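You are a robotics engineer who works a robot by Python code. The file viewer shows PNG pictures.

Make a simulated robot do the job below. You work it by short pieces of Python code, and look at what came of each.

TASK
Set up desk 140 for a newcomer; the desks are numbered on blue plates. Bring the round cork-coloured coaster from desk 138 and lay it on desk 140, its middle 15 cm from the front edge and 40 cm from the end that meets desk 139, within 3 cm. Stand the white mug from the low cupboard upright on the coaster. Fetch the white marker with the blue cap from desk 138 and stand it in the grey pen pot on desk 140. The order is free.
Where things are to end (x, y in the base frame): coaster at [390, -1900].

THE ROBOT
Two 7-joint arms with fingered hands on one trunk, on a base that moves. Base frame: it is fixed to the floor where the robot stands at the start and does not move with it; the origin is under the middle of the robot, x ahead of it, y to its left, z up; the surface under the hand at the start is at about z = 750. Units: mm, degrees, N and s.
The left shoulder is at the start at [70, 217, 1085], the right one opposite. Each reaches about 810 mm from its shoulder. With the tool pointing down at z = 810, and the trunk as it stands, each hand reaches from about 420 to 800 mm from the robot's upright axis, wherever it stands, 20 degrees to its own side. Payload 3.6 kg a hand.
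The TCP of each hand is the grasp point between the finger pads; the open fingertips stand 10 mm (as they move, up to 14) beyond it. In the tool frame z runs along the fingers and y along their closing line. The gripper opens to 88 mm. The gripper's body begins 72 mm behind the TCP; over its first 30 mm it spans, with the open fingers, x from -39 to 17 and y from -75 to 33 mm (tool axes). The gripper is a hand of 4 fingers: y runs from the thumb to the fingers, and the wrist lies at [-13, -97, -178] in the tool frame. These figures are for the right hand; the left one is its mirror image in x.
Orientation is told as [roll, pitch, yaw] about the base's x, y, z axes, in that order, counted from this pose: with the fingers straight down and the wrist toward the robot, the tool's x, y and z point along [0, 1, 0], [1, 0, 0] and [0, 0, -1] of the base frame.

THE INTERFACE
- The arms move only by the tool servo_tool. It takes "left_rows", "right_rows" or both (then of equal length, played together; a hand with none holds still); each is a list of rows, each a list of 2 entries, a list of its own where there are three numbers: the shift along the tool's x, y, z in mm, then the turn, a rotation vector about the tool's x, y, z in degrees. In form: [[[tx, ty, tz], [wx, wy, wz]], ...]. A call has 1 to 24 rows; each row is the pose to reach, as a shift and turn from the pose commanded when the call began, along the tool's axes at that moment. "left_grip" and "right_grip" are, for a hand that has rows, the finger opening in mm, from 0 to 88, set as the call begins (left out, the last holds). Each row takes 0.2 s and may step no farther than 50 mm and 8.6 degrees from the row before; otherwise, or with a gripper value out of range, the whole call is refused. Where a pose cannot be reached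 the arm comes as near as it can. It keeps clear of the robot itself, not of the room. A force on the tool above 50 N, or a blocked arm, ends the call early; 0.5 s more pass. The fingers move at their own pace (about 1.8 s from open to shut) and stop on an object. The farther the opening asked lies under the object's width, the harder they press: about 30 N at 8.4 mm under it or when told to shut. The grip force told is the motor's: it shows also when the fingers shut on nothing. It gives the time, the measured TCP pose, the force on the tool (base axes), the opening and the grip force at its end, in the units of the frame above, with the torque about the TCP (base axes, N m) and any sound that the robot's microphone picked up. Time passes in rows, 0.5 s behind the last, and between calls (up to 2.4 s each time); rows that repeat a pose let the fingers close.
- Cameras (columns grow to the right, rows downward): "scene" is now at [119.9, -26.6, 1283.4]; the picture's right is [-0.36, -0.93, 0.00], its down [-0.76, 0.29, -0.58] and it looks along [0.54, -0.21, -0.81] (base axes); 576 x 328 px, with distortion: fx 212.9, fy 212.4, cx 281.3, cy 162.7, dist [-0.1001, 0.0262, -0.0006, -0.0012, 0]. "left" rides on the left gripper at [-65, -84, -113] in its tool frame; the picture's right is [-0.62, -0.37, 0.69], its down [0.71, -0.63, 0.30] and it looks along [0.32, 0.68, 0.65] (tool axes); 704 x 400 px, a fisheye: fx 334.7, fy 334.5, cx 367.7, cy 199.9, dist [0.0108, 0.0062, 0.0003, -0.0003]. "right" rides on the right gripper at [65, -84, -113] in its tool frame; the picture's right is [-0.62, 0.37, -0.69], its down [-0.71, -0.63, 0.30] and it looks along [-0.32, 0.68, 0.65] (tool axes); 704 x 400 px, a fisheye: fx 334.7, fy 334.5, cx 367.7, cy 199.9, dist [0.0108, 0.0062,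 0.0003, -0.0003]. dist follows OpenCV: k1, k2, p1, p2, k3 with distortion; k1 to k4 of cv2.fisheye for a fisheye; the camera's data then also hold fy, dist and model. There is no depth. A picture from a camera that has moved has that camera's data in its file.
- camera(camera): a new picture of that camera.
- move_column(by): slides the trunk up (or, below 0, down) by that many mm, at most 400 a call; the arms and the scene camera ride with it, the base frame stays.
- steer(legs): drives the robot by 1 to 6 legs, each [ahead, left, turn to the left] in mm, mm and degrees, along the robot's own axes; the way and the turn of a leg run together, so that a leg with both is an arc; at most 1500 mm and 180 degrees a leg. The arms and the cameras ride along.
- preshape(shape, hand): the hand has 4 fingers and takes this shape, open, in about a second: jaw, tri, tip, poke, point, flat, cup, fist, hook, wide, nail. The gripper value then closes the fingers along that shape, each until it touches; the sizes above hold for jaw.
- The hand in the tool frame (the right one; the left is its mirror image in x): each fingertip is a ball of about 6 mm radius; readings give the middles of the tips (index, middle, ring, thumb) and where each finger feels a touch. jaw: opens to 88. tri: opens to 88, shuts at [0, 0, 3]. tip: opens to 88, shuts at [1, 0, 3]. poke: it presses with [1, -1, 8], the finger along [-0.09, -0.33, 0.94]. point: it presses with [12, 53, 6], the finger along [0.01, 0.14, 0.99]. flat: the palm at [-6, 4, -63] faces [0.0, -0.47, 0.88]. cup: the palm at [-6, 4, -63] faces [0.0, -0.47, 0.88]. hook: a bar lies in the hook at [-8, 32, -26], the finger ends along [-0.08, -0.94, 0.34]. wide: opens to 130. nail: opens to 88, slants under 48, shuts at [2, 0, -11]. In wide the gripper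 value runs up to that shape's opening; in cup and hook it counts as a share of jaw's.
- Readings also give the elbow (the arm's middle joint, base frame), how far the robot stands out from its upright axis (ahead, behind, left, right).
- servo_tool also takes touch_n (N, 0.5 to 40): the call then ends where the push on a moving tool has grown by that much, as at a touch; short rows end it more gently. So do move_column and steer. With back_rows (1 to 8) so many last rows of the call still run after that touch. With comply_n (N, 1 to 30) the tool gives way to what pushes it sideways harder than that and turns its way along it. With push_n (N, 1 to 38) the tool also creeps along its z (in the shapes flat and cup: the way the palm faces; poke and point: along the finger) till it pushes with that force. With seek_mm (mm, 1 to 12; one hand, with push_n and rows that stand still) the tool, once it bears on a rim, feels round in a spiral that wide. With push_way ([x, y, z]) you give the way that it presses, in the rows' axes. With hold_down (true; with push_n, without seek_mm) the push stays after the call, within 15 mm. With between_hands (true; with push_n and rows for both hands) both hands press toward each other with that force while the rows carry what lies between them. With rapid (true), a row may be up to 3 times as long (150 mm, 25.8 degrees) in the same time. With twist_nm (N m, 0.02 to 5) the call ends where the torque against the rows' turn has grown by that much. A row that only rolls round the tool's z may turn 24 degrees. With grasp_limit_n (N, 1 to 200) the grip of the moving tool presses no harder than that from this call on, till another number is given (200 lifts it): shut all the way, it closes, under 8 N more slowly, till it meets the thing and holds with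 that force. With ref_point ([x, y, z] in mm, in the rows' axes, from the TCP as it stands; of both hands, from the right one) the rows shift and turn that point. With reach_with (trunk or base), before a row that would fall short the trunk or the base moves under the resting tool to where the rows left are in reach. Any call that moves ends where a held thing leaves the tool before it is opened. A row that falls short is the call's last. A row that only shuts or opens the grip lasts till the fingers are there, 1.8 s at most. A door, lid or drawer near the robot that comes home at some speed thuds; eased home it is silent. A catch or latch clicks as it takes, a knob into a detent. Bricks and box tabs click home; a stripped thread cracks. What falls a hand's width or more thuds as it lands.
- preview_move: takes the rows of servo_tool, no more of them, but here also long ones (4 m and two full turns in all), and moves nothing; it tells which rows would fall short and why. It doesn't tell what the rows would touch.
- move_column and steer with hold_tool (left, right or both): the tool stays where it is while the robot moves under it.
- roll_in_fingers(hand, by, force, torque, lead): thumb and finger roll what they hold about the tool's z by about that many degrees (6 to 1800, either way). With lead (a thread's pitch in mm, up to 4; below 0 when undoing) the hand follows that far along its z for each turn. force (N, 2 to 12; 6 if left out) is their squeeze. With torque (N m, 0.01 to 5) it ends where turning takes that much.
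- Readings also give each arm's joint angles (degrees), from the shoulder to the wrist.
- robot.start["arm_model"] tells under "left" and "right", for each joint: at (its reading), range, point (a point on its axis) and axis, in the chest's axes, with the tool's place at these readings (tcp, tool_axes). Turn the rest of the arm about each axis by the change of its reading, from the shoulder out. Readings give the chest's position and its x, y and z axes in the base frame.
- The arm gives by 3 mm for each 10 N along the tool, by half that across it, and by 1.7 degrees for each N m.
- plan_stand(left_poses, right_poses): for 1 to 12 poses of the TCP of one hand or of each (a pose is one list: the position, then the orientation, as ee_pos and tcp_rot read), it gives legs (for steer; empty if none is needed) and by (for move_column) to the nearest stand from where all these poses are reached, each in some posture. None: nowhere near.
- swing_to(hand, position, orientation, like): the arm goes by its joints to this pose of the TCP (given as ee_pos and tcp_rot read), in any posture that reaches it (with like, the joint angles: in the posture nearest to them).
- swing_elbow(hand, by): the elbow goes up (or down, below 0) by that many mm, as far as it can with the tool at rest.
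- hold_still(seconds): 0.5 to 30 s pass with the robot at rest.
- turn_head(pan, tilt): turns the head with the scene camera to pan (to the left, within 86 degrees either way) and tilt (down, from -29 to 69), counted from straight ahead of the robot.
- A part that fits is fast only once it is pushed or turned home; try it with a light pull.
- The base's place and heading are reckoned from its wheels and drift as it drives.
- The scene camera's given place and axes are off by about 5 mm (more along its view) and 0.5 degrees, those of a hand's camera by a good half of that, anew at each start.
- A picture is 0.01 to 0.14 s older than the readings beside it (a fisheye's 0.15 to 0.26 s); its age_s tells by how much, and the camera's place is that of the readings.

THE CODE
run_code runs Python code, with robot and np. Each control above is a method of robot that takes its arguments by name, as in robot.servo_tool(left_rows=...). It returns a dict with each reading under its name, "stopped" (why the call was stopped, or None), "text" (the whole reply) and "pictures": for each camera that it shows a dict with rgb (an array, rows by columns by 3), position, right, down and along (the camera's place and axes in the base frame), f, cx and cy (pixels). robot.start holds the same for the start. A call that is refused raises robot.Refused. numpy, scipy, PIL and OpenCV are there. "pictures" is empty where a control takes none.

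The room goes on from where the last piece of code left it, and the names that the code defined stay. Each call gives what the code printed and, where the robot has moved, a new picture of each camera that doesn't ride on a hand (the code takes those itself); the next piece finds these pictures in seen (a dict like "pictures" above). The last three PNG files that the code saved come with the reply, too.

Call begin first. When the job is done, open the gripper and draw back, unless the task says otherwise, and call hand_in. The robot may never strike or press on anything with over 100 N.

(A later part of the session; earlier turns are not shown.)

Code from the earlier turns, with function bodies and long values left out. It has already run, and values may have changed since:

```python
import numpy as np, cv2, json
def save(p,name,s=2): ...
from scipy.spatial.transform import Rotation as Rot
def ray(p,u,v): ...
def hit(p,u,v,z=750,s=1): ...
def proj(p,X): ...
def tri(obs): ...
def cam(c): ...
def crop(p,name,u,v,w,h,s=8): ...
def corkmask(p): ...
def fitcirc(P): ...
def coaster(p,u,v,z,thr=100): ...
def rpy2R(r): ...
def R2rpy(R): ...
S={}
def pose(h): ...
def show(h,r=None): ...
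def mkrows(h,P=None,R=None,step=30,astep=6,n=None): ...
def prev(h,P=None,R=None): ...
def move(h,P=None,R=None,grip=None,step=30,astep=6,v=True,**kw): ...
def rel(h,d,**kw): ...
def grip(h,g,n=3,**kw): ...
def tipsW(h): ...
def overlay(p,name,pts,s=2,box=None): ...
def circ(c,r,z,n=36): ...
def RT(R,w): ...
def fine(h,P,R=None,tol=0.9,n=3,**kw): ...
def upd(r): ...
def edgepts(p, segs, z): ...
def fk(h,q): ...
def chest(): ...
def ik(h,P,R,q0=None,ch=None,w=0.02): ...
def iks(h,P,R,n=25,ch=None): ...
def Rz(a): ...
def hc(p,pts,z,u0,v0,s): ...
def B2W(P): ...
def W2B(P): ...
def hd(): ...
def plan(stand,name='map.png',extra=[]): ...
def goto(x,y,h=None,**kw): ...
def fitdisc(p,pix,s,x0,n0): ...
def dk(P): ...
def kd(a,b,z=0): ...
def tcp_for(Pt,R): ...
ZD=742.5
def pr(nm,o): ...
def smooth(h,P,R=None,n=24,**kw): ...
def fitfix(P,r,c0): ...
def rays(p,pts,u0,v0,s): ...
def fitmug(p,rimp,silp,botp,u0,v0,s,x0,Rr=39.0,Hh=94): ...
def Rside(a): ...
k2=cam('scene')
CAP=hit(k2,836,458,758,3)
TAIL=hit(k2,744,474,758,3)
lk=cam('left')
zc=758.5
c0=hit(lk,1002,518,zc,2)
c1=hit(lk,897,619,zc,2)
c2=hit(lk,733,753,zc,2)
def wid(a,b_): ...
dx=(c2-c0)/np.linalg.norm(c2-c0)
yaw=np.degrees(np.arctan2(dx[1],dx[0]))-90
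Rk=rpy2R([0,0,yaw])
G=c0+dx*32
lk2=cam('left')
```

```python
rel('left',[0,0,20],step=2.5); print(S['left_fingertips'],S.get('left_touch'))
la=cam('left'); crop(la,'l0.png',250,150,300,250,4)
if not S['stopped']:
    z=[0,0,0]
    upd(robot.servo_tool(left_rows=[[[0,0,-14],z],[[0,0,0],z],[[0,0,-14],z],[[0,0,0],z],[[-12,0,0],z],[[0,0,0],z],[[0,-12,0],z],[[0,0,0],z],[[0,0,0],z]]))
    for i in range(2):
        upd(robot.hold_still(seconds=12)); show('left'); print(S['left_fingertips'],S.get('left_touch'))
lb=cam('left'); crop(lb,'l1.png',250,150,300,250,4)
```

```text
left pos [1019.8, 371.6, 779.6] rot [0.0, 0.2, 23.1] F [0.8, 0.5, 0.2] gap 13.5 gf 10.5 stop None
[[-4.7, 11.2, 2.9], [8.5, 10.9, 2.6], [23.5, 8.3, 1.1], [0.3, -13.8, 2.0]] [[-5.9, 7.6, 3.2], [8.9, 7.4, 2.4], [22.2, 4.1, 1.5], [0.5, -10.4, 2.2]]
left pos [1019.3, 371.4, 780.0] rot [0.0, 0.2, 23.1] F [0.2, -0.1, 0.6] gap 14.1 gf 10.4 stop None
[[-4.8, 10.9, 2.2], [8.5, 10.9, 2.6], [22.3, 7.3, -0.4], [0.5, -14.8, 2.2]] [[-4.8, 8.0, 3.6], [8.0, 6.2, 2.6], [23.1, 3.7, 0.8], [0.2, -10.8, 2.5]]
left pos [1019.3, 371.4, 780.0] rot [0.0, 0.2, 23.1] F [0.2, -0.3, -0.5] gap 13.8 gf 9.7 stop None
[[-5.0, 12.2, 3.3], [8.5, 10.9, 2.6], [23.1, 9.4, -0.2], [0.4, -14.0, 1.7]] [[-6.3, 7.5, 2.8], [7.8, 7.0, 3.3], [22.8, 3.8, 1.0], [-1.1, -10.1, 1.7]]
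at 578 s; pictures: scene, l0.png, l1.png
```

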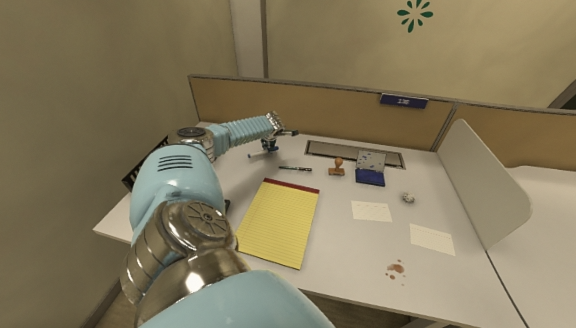

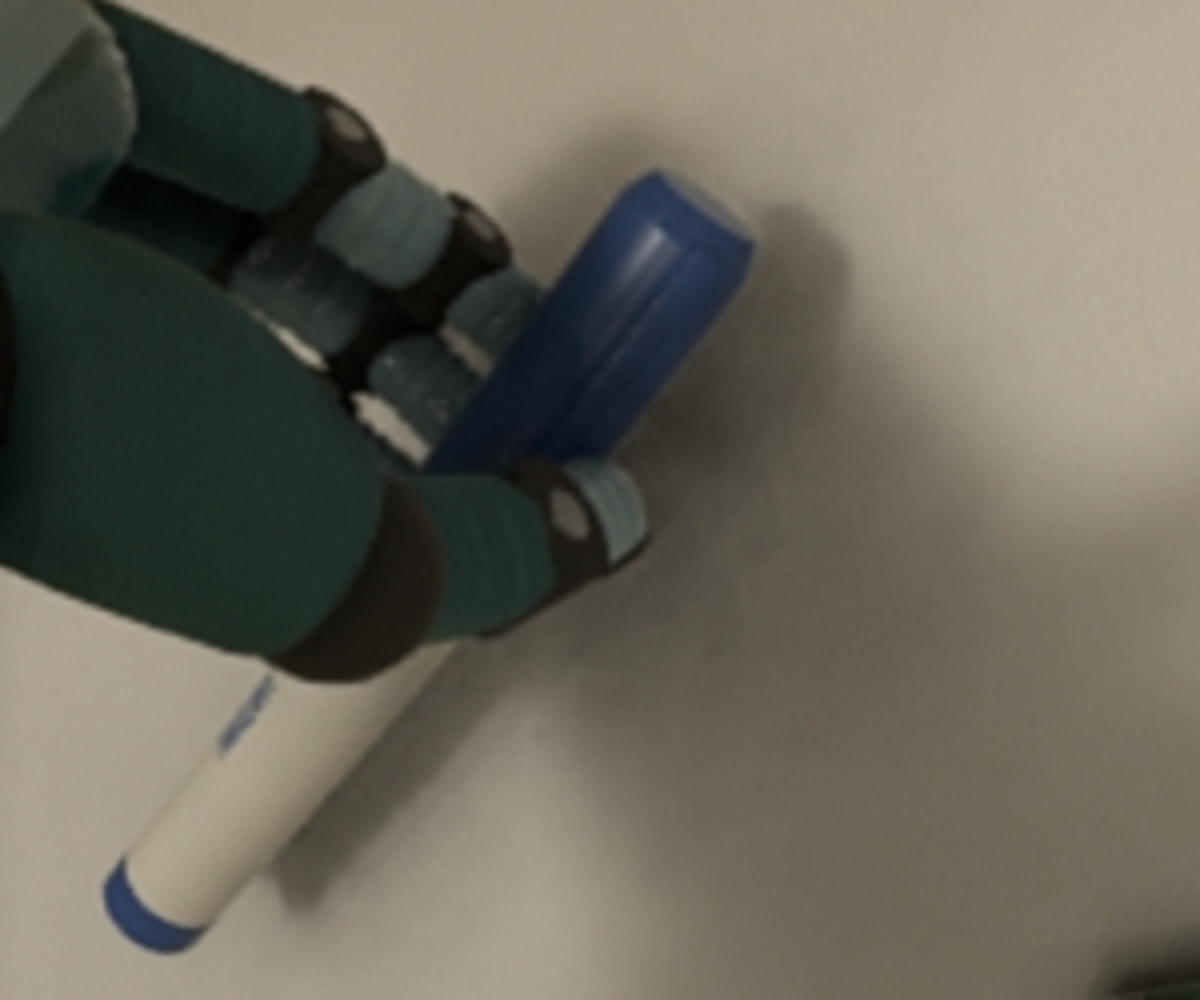

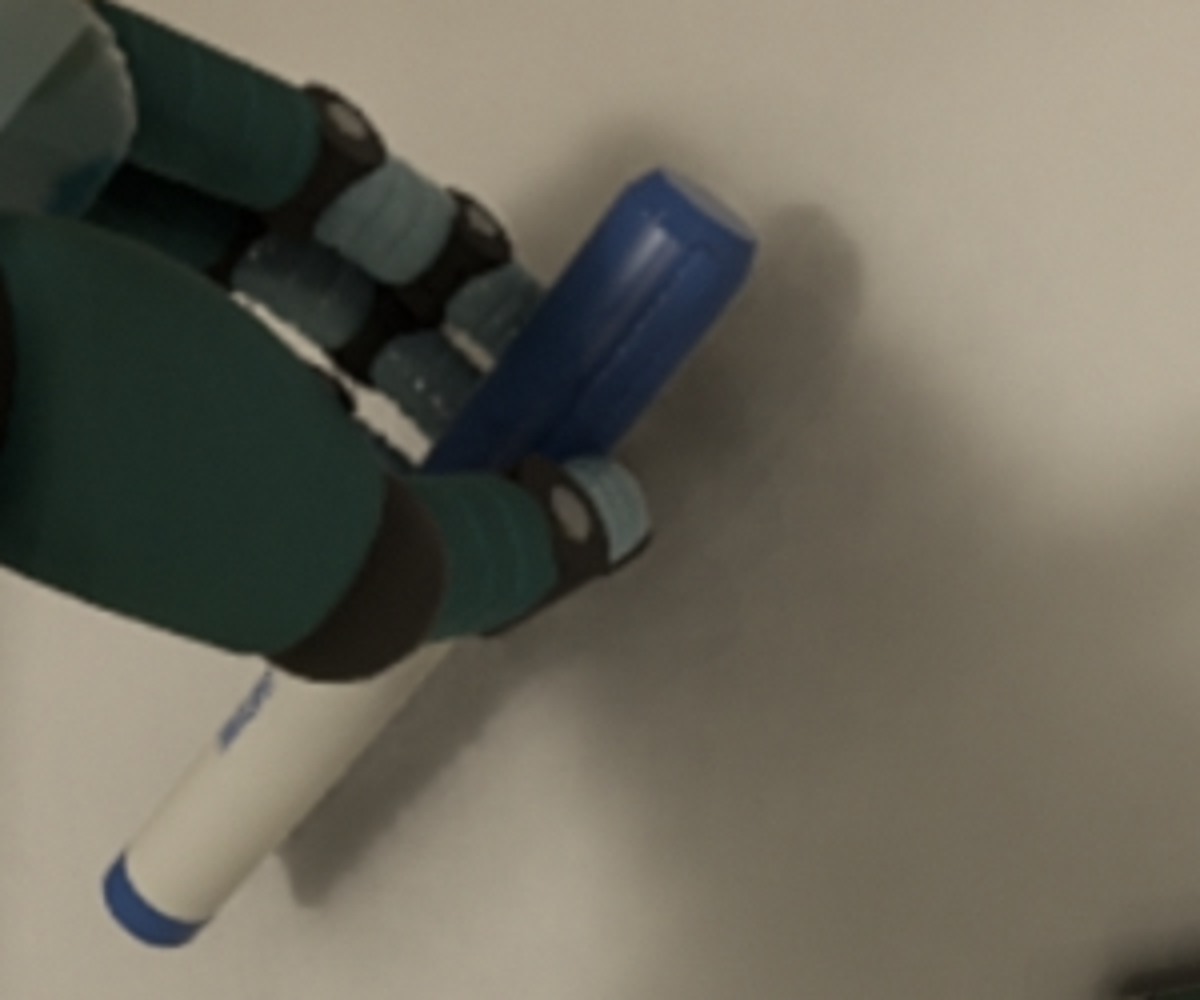

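```python
p,R=pose('left')
tl=R.T@(hit(lb,250+152/4,150+900/4,p[2]-2)-p); cpt=R.T@(hit(lb,250+705/4,150+208/4,p[2]-2)-p); print(tl,cpt)
rel('left',[0,0,90],step=10)
smooth('left',B2W([520,330,960]),Rz(hd())@rpy2R([0,0,10])); print(S['left_joint angles'])
Rs=Rside(hd()-30)
prev('left',B2W([540,300,980]),Rs)
p,R=pose('left'); w=Rot.from_matrix(R.T@Rs).as_rotvec(); q=np.array(S['left_joint angles'])
for s_ in np.linspace(0,1,9)[1:]:
    q,e,pts=ik('left',p+(B2W([540,300,980])-p)*s_,R@Rot.from_rotvec(w*s_).as_matrix(),q); print(q,round(e,1),pts[3])
```

```text
[95.9 -9.7  2. ] [-33.4   8.1   2. ]
left pos [1019.8, 372.7, 869.8] rot [0.0, 0.2, 23.1] F [-0.4, -0.9, -0.9] gap 13.8 gf 10.2 stop None
left pos [776.9, 99.4, 959.2] rot [0.3, -0.1, -39.2] F [0.5, 0.1, 0.1] gap 13.9 gf 9.8 stop None
[[-5.5, 8.1, 2.7], [8.3, 6.7, 2.7], [23.2, 5.3, 0.6], [0.8, -9.4, 1.9]]
[54.6, 76.3, -46.2, 115.3, 59.9, -75.7, 46.4]
every row is in reach
left fingertips at the last pose, as now bent (base frame): [[775.0, 66.0, 986.0], [774.0, 66.0, 972.0], [772.0, 69.0, 958.0], [750.0, 63.0, 981.0]]
[ 51.3  82.9 -46.1 118.3  61.6 -63.2  57.3] 0.0 [ 641.6  508.5 1088.6]
[ 48.9  89.2 -48.1 121.4  59.8 -50.3  70.4] 0.0 [ 629.5  529.3 1105.3]
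[ 47.7  94.1 -51.9 124.3  51.8 -38.6  88.2] 0.0 [ 619.1  543.4 1118.5]
[ 48.9  96.7 -58.2 126.7  34.4 -30.8 113.4] 0.0 [ 612.5  551.2 1124. ]
[ 51.9  97.1 -66.2 128.4   9.7 -29.3 144.3] 0.0 [ 610.7  553.6 1121.3]
[ 73.2  95.3 -91.7 129.4 -10.9 -33.9 169. ] 0.1 [ 612.1  552.5 1105.5]
[ 127.3   99.6 -144.   131.2  -10.3  -36.5  169. ] 17.7 [ 602.4  559.9 1070.8]
[ 129.8  103.6 -144.   133.3   -5.2  -36.8  169. ] 45.3 [ 591.8  568.2 1058.1]
at 585 s; pictures: scene
```

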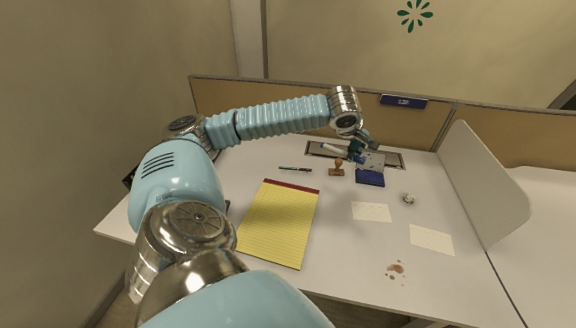

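```python
upd(robot.move_column(by=100)); show('left')
Pt=B2W([600,280,1040])
o=iks('left',Pt,Rs,n=16)
qt,e,pts=ik('left',Pt,Rs,[30,35,0,100,90,20,0]); print(qt,e)
q0=np.array(S['left_joint angles']); cp,cR=chest()
for s_ in np.linspace(0,1,7):
    p_,R_,pts=fk('left',q0+(qt-q0)*s_); print(cR@p_+cp,'tail',cR@(p_+R_@tl)+cp,'elbow',cR@pts[3]+cp)
```

```text
left pos [776.2, 99.9, 1059.2] rot [0.3, 0.0, -39.7] F [-0.2, 0.0, -1.0] gap 14.1 gf 9.6 stop None
31 [ -2.5  23.8  -0.9 113.4 -19.6 -25.2 131.9] elbow [493.9 431.5 950. ] wrist [ 661.6  165.2 1027.3]
31 [ -2.1  11.7   5.3 113.4  -4.7 -22.9 106.1] elbow [454.7 396.1 933. ] wrist [ 661.6  165.2 1027.3]
30 [ -2.3  29.5  -4.  113.4 -25.  -27.1 142.4] elbow [512.6 445.4 961.6] wrist [ 661.6  165.2 1027.3]
25 [ -0.8   2.3  10.1 113.4   8.2 -23.2  84.9] elbow [426.1 364.2 927.6] wrist [ 661.7  165.3 1027.3]
23 [ -0.3  -0.2  11.4 113.4  11.4 -23.5  79.4] elbow [418.9 355.2 927.4] wrist [ 661.6  165.2 1027.3]
15 [  1.7  -8.4  16.  113.4  21.1 -25.6  62.2] elbow [396.2 323.9 930.3] wrist [ 661.6  165.2 1027.3]
[  2.6  49.3 -17.7 113.5 144.4  36.2  -8.5] 0.023345837437881982
[ 775.1   98.3 1059.2] tail [ 828.9  178.2 1057.7] elbow [ 651.7  482.7 1175.8]
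[ 701.7   27.1 1046.4] tail [ 773.    82.9 1013.3] elbow [ 652.9  470.5 1151.8]
[ 645.   -22.8 1066.6] tail [ 713.     6.6 1005. ] elbow [ 648.8  462.4 1124.7]
[ 629.1  -51.4 1102.7] tail [ 681.5  -43.6 1022.2] elbow [ 639.   459.  1096.1]
[ 660.9  -57.9 1125.7] tail [ 694.4  -63.3 1035.5] elbow [ 623.5  460.5 1067.7]
[ 725.   -39.3 1108.5] tail [ 739.   -48.2 1013.6] elbow [ 602.5  466.9 1041.3]
[ 789.     7.8 1040. ] tail [779.9   4.1 944.1] elbow [ 576.2  477.7 1018.6]
at 587 s; pictures: scene
```

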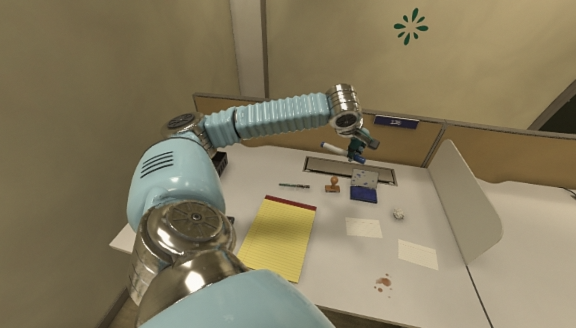

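```python
qt,e,pts=ik('left',Pt,Rs,[0,35,-8,113,150,30,-25]); print(qt,e)
r=upd(robot.swing_to(hand='left',position=Pt.tolist(),orientation=R2rpy(Rs).tolist(),like=qt.tolist())); show('left'); print(S['left_joint angles'],S['left_elbow'],S.get('left_touch'))
lb=cam('left'); save(lb,'l1.png')
```

```text
[ -1.4  36.6  -8.2 113.5 149.9  30.  -26. ] 0.0004537894583930181
Traceback (most recent call last):
  File "code74", line 3, in <module>
    r=upd(robot.swing_to(hand='left',position=Pt.tolist(),orientation=R2rpy(Rs).tolist(),like=qt.tolist())); show('left'); print(S['left_joint angles'],S['left_elbow'],S.get('left_touch'))
          ~~~~~~~~~~~~~~^^^^^^^^^^^^^^^^^^^^^^^^^^^^^^^^^^^^^^^^^^^^^^^^^^^^^^^^^^^^^^^^^^^^^^^^^^^^^^^^^^
Refused: it found no way there; nothing moved
at 587 s; pictures: scene
```

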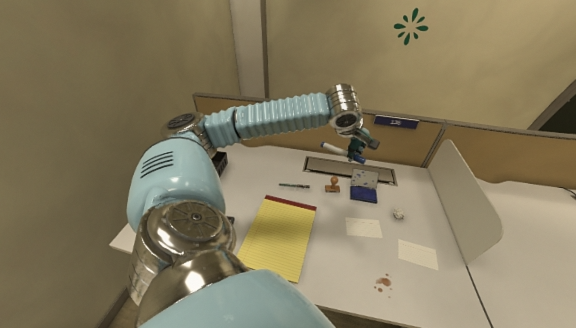

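```python
qt,e,pts=ik('left',Pt,Rs,[3,49,-18,113,140,36,-8]); q0=np.array(S['left_joint angles']); cp,cR=chest()
for s_ in (1/3,2/3,1):
    qq=q0+(qt-q0)*s_; p_,R_,pts=fk('left',qq)
    try:
        r=upd(robot.swing_to(hand='left',position=(cR@p_+cp).tolist(),orientation=R2rpy(cR@R_).tolist(),like=qq.tolist())); show('left'); print(qq,S['left_joint angles'],S['left_elbow'],S.get('left_touch'))
    except robot.Refused as ex: print(s_,ex); break
    if S['stopped']: break
lb=cam('left'); save(lb,'l1.png')
```

```text
left pos [645.5, -22.6, 1067.2] rot [-38.6, -14.1, -62.2] F [0.6, 1.0, 1.0] gap 14.2 gf 9.9 stop None
[ 39.4  67.9 -38.9 114.7  88.7 -37.8  28.2] [39.2, 67.7, -38.7, 114.7, 88.6, -37.8, 28.1] [652.1, 463.5, 1128.6] [[-4.0, 8.0, 2.7], [9.1, 8.0, 2.6], [22.6, 4.6, 1.3], [1.2, -9.9, 2.2]]
left pos [662.1, -57.4, 1125.3] rot [-80.7, -24.6, -32.8] F [-0.3, -0.7, -0.2] gap 14.2 gf 9.5 stop None
[ 21.1  58.8 -28.5 114.1 116.5  -0.7  10.1] [52.9, 71.2, -66.6, 114.2, 96.1, 14.9, 43.4] [653.8, 464.2, 1144.5] [[-5.2, 8.8, 3.0], [8.9, 6.5, 3.3], [23.2, 4.7, 1.1], [1.1, -9.2, 1.7]]
left pos [790.1, 7.9, 1039.4] rot [-89.9, -0.1, 10.6] F [-0.5, 0.4, -0.5] gap 14.2 gf 10.2 stop None
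[  2.8  49.8 -18.1 113.5 144.3  36.5  -7.9] [10.8, 59.9, -30.6, 113.4, 142.5, 42.4, 4.4] [607.6, 485.6, 1062.5] [[-5.0, 8.2, 3.7], [9.3, 7.4, 2.9], [22.9, 5.2, 0.9], [1.1, -10.3, 1.9]]
at 593 s; pictures: scene, l1.png
```

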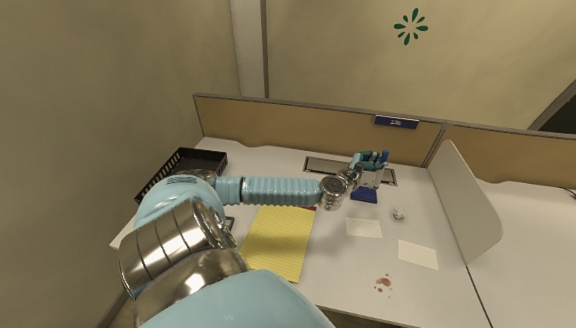

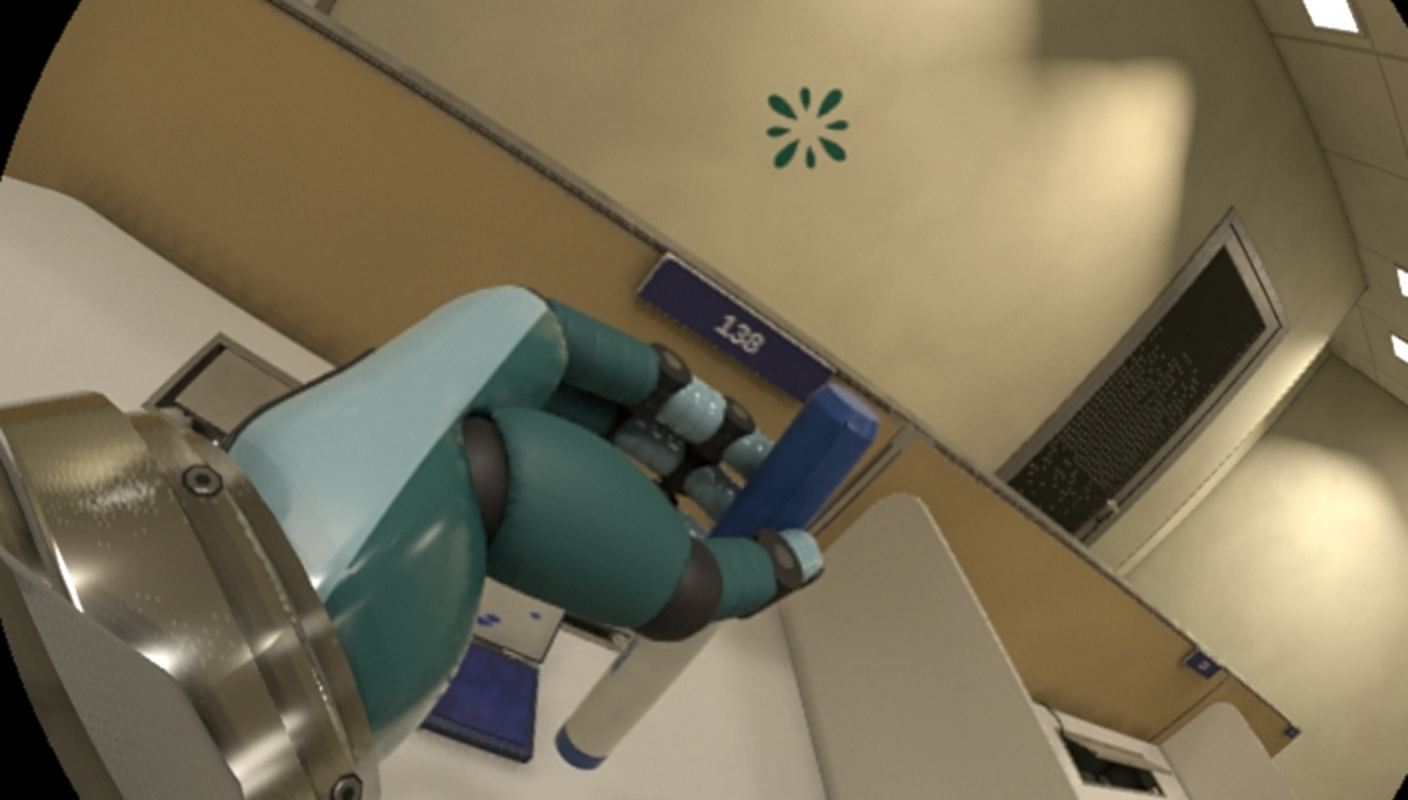

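```python
goto(-250,100)
upd(robot.move_column(by=-100))
r=upd(robot.steer(legs=[[0,0,-96-hd()]])); print(S['robot x, y, heading'],S['stopped'],S.get('left_touch'))
goto(-600,-1320,-95.5); show('left'); print(S.get('left_touch'))
upd(robot.turn_head(pan=50,tilt=50))
m3=cam('scene'); save(m3,'s1.png',3); lq=cam('left'); save(lq,'l1.png'); rq=cam('right'); save(rq,'r1.png')
```

```text
[-256.7, 99.7, -48.8] None [620.0, 331.0, 529.0, 537.0]
[-254.8, 95.9, -96.5] None [[-6.1, 8.2, 2.4], [8.4, 5.2, 3.0], [22.1, 3.9, 1.3], [0.2, -10.9, 1.7]]
[-616.5, -1341.0, -95.9] None [620.0, 334.0, 527.0, 539.0]
left pos [-395.0, -1969.7, 939.2] rot [-89.9, -0.1, -35.8] F [0.1, 0.5, -0.4] gap 13.4 gf 10.5 stop None
[[-5.9, 8.7, 2.3], [9.0, 6.9, 3.7], [22.8, 3.5, 0.6], [0.0, -11.7, 1.8]]
at 628 s; pictures: scene, s1.png, l1.png, r1.png
```

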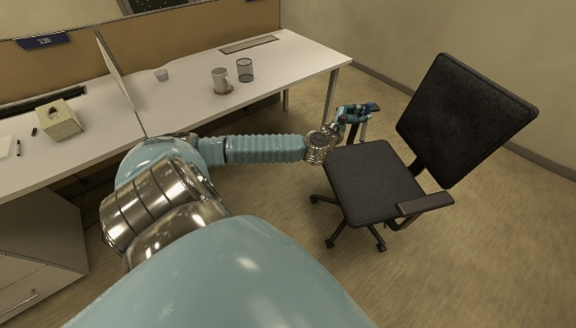

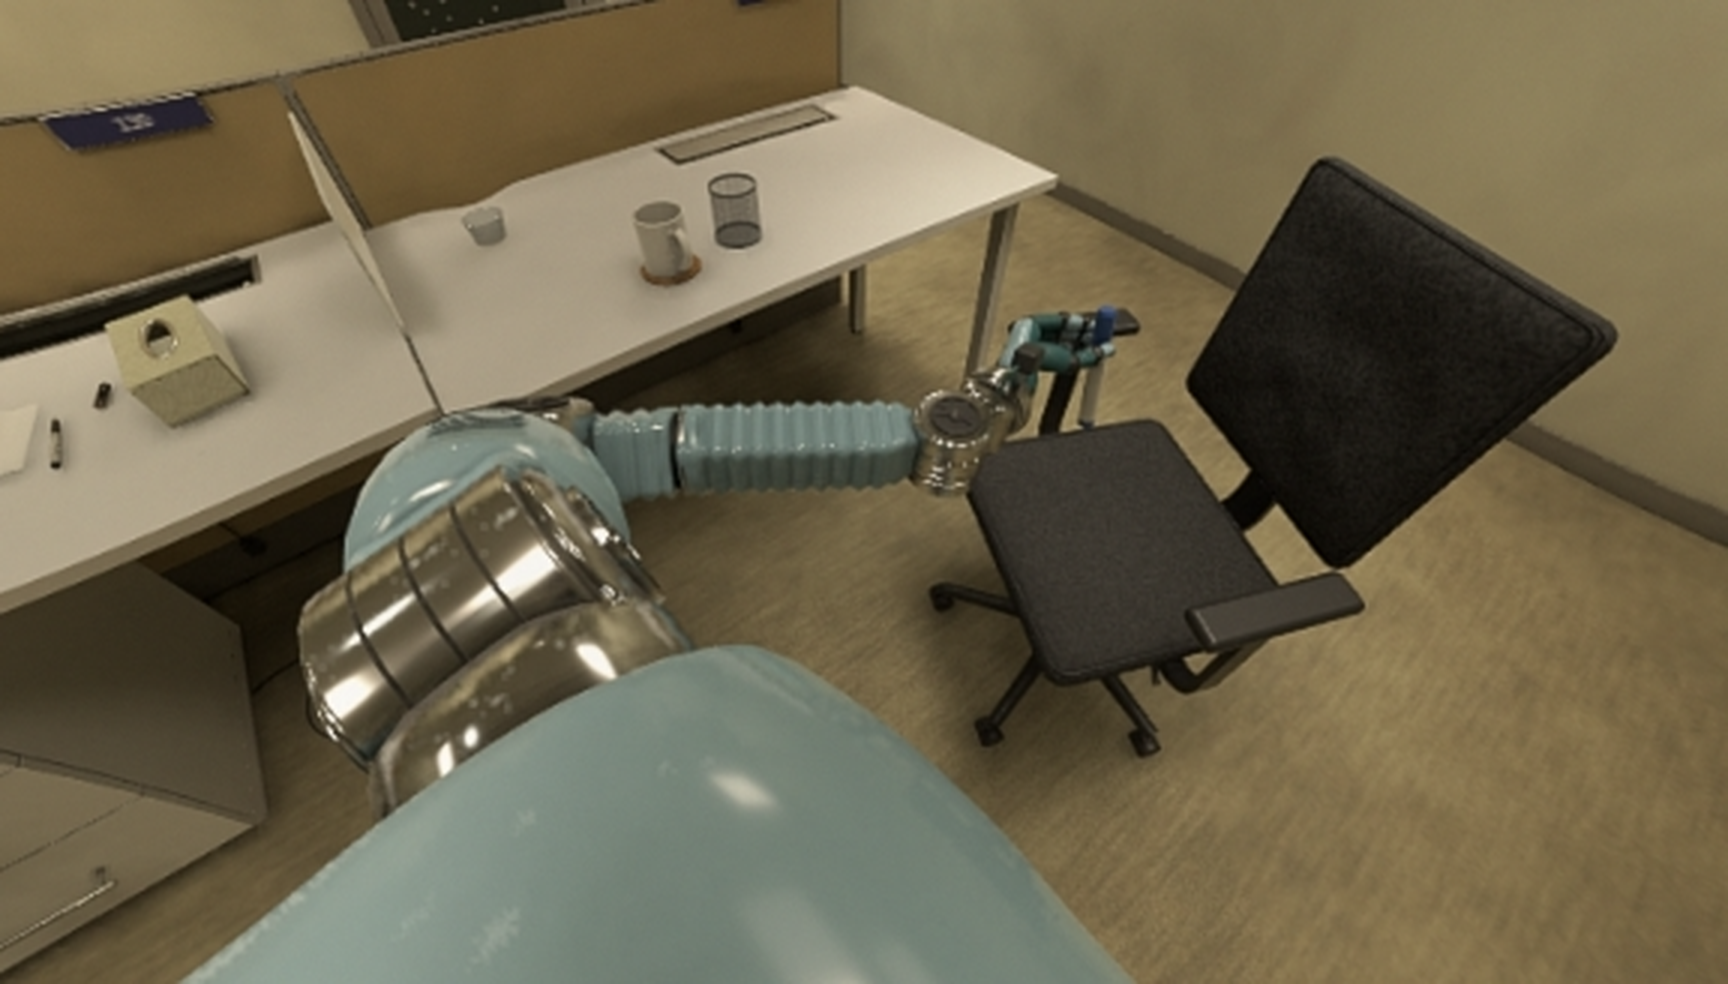

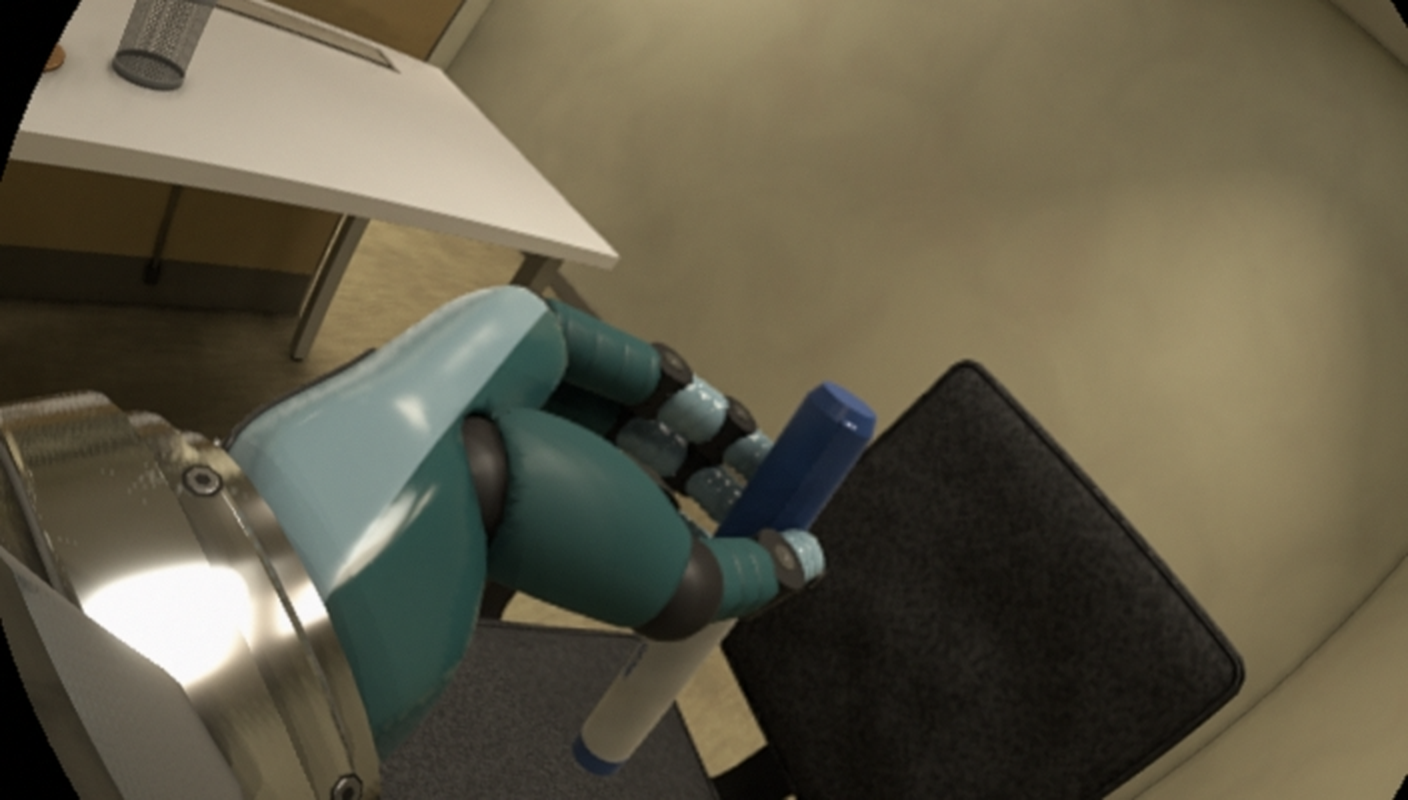

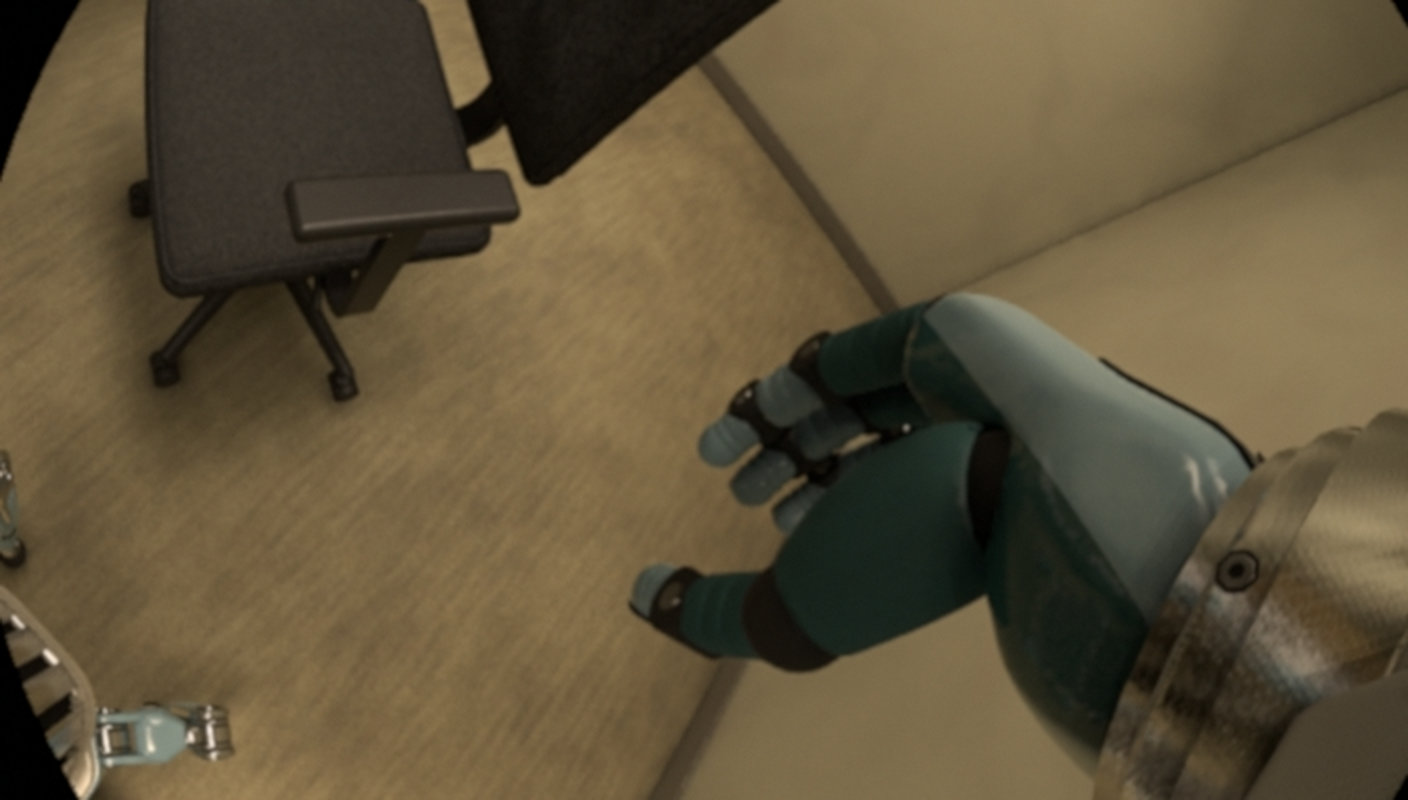

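```python
A=hit(rq,165,370,28,2); Bw=hit(rq,141,199,28,2); Ew=hit(rq,343,384,28,2); print(A,Bw,Ew,hit(m3,989,732,28,3))
sh=A[:2]-np.array([-442.4,-1968.5]); print(sh)
goto(-441+sh[0],-1588+sh[1]); print(S.get('left_touch'))
upd(robot.turn_head(pan=62,tilt=38))
m3=cam('scene'); save(m3,'s1.png',3)
POT=np.array([343+sh[0],-2073+sh[1],ZD])
for a_ in (-45,-55):
    prev('left',POT+[-110,40,240],Rside(a_)); prev('left',POT+[0,0,215],Rside(a_)); prev('left',POT+[0,0,135],Rside(a_))
    print(ik('left',POT+[0,0,135],Rside(a_)))
```

```text
[ -482.5 -1953.8    28. ] [ -215.5 -2129.6    28. ] [ -725.6 -2153.7    28. ] [ -465.4 -1962.6    28. ]
[-40.1  14.7]
[-475.5, -1566.5, -95.4] None [619.0, 320.0, 528.0, 538.0]
[[-6.3, 8.5, 2.7], [9.1, 6.1, 2.3], [22.9, 3.0, 1.5], [0.3, -10.2, 1.8]]
every row is in reach
left fingertips at the last pose, as now bent (base frame): [[203.0, -2011.0, 988.0], [203.0, -2011.0, 974.0], [198.0, -2012.0, 960.0], [184.0, -2029.0, 983.0]]
every row is in reach
left fingertips at the last pose, as now bent (base frame): [[313.0, -2051.0, 963.0], [313.0, -2051.0, 949.0], [308.0, -2052.0, 935.0], [294.0, -2069.0, 958.0]]
every row is in reach
left fingertips at the last pose, as now bent (base frame): [[313.0, -2051.0, 883.0], [313.0, -2051.0, 869.0], [308.0, -2052.0, 855.0], [294.0, -2069.0, 878.0]]
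(array([  7.8,  63.3, -14.4,  55.1, 150.3,  62.9,  21.6]), np.float64(0.010254740738721492), array([[ -330.9, -1653.1,  1105.9],
       [ -263.2, -1659.7,  1105.9],
       [ -189.7, -1671.9,  1068.8],
       [  -24.4, -1728.9,   979.9],
       [   34.9, -1807.4,   936.8],
       [  108.6, -2001.1,   864.8],
       [  163.1, -2008.7,   864.8]]))
every row is in reach
left fingertips at the last pose, as now bent (base frame): [[204.0, -2013.0, 988.0], [204.0, -2013.0, 974.0], [199.0, -2013.0, 960.0], [182.0, -2027.0, 983.0]]
every row is in reach
left fingertips at the last pose, as now bent (base frame): [[314.0, -2053.0, 963.0], [314.0, -2053.0, 949.0], [309.0, -2053.0, 935.0], [292.0, -2067.0, 958.0]]
every row is in reach
left fingertips at the last pose, as now bent (base frame): [[314.0, -2053.0, 883.0], [314.0, -2053.0, 869.0], [309.0, -2053.0, 855.0], [292.0, -2067.0, 878.0]]
(array([ -4.5,  69.7, -12.2,  60.1, 151.5,  55.2,  29.9]), np.float64(0.006806515072945416), array([[ -330.9, -1653.1,  1105.9],
       [ -263.2, -1659.7,  1105.9],
       [ -185.3, -1665. ,  1077.1],
       [   -8.6, -1705. ,  1002. ],
       [   50.8, -1781. ,   954.8],
       [  121.5, -1968.2,   864.8],
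       [  173.8, -1985.2,   864.8]]))
at 634 s; pictures: scene, s1.png
```

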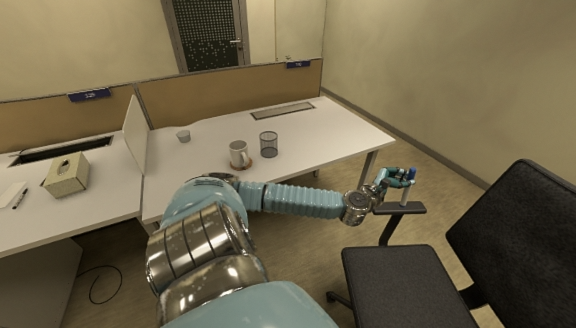

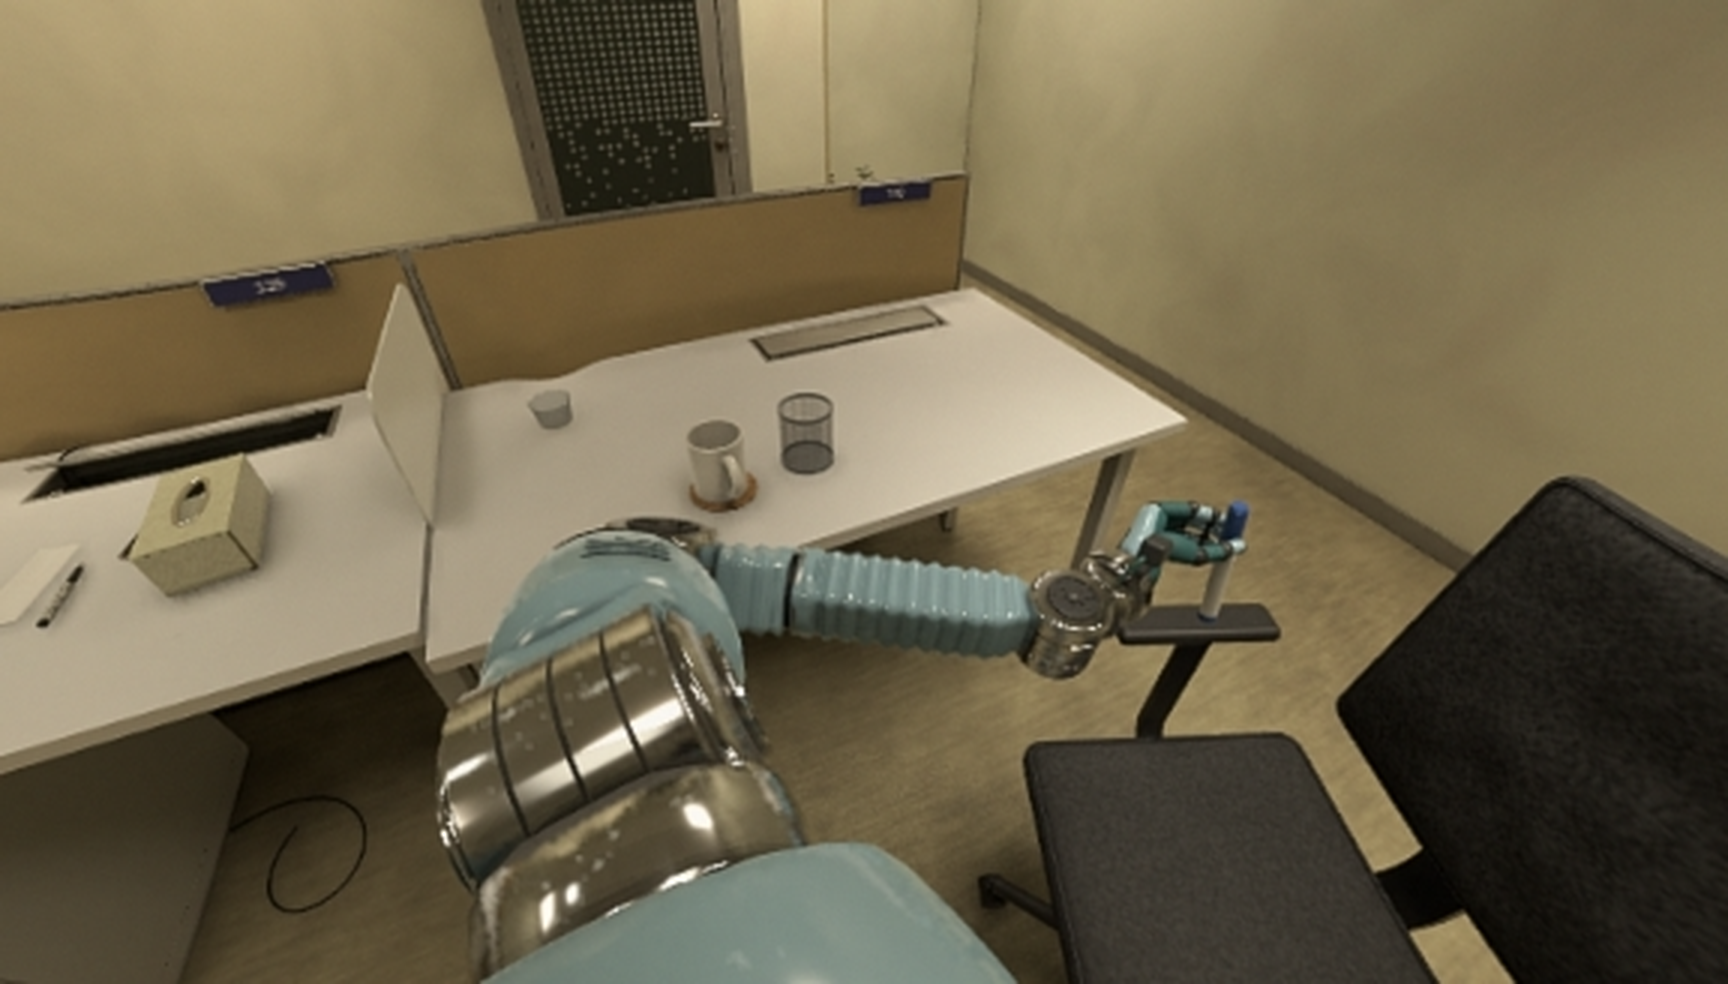

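```python
print(hit(m3,807,457,ZD+3,3),hit(m3,723,491,ZD+4,3))
Rs=Rside(-42)
smooth('left',POT+[-130,50,225],Rs); print(S['left_joint angles'],S['left_elbow'])
lq=cam('left'); save(lq,'l1.png'); m3=cam('scene'); crop(m3,'s1.png',180,70,150,120,8)
```

```text
[  317.6 -2074.6   745.5] [  310.2 -1926.    746.5]
left pos [172.4, -2007.2, 967.1] rot [-89.7, -0.1, 48.1] F [-0.4, -0.5, -0.2] gap 13.4 gf 10.1 stop None
[[-5.7, 7.6, 3.1], [8.7, 5.7, 3.0], [23.5, 2.3, 1.0], [0.3, -10.9, 2.0]]
[-6.4, 25.2, 33.4, 105.2, 125.3, 69.0, -23.6] [-134.1, -1669.2, 859.0]
at 640 s; pictures: scene, l1.png, s1.png
```

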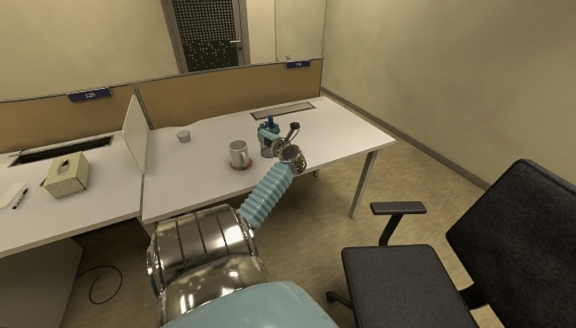

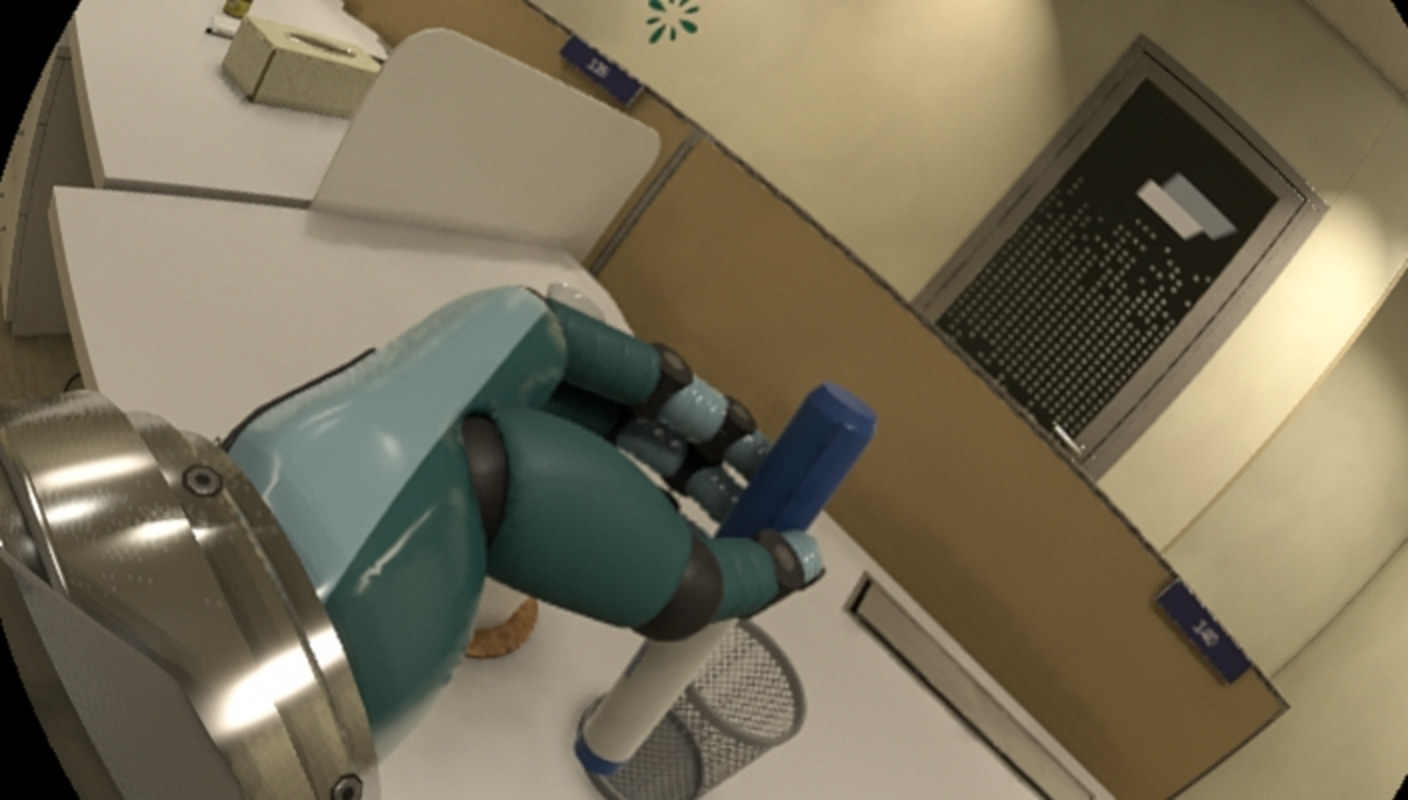

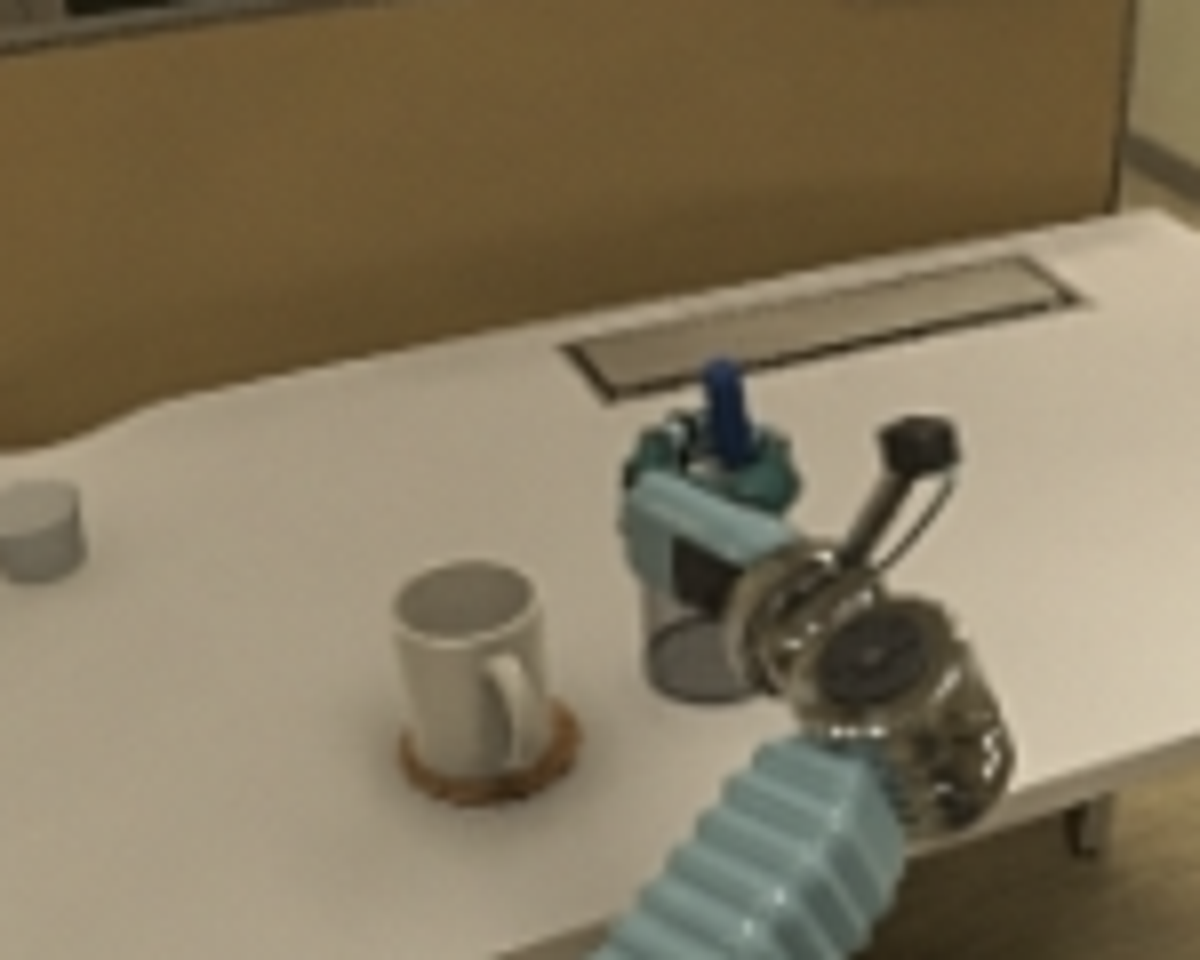

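```python
rimp=[(745,620),(785,654),(805,700),(790,739),(760,746),(720,729),(686,692)]
for h in (85,90,95,100): c,rad=fitcirc(np.array([hit(lq,u,v,ZD+h,2) for u,v in rimp])); print(h,c,round(rad,1))
print('base',fitcirc(np.array([hit(lq,u,v,ZD+5,2) for u,v in [(577,727),(590,704),(584,768),(608,797),(702,770),(692,738)]])))
p,R=pose('left')
d=ray(lq,(597+.5)/2-.5,(756+.5)/2-.5); o=np.array(lq['position']); ot=R.T@(o-p); dt=R.T@d
for t in (205,210,215,220,225): print(t,ot+dt*t)
```

```text
85 [  313.9 -2064.6] 44.6
90 [  307.1 -2062.9] 43.5
95 [  300.2 -2061.1] 42.4
100 [  293.4 -2059.3] 41.3
base (array([  300.3, -2062. ]), np.float64(42.020551553601166))
205 [ 88.7 -14.2   2.5]
210 [ 92.4 -12.5   5.3]
215 [ 96.2 -10.9   8.2]
220 [100.   -9.2  11. ]
225 [103.7  -7.5  13.9]
at 640 s; pictures: none, as the robot has not moved
```

```python
POT=np.array([301,-2061.5,ZD]); tl=np.array([96,-11,8.]); m=tl-np.array([-33,8,1.]); m/=np.linalg.norm(m)
Rs=Rside(-42); fw=Rs[:,2]; lf=Rs[:,1]
mw=Rs@m; ax=np.cross(mw,[0,0,-1]); Rv=Rot.from_rotvec(ax/np.linalg.norm(ax)*np.arcsin(np.linalg.norm(ax))).as_matrix()@Rs
Rv=Rot.from_rotvec(np.radians(12)*lf).as_matrix()@Rv
print(Rv@m, Rv@tl)
Tl=POT-fw*10
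prev('left',Tl+[0,0,30]-Rv@tl,Rv)
smooth('left',Tl+[0,0,125]-Rv@tl,Rv,n=14)
fine('left',Tl+[0,0,112]-Rv@tl,Rv,step=5); print(S['left_joint angles'],S['left_elbow'])
lq=cam('left'); p,R=pose('left'); overlay(lq,'o.png',np.r_[circ(POT,42,ZD+95),[p+R@tl]],3,(150,130,520,400)); m3=cam('scene'); crop(m3,'s1.png',200,80,130,110,8)
```

```text
[-0.2  0.1 -1. ] [-10.8  14.  -95.3]
every row is in reach
left fingertips at the last pose, as now bent (base frame): [[315.0, -2065.0, 875.0], [314.0, -2061.0, 862.0], [308.0, -2058.0, 848.0], [296.0, -2081.0, 867.0]]
left pos [305.4, -2068.8, 963.5] rot [-75.0, -8.0, 46.2] F [0.1, -0.4, 0.1] gap 13.4 gf 9.9 stop None
[[-5.9, 8.4, 2.7], [9.1, 6.3, 2.4], [22.5, 3.6, 1.1], [0.3, -11.5, 2.7]]
left pos [304.3, -2068.1, 950.0] rot [-74.5, -8.3, 45.7] F [-0.4, 0.1, -0.2] gap 13.4 gf 9.6 stop None
[14.5, 43.9, 27.7, 66.3, 136.1, 56.6, -35.4] [-69.2, -1752.2, 929.2]
at 644 s; pictures: scene, o.png, s1.png
```

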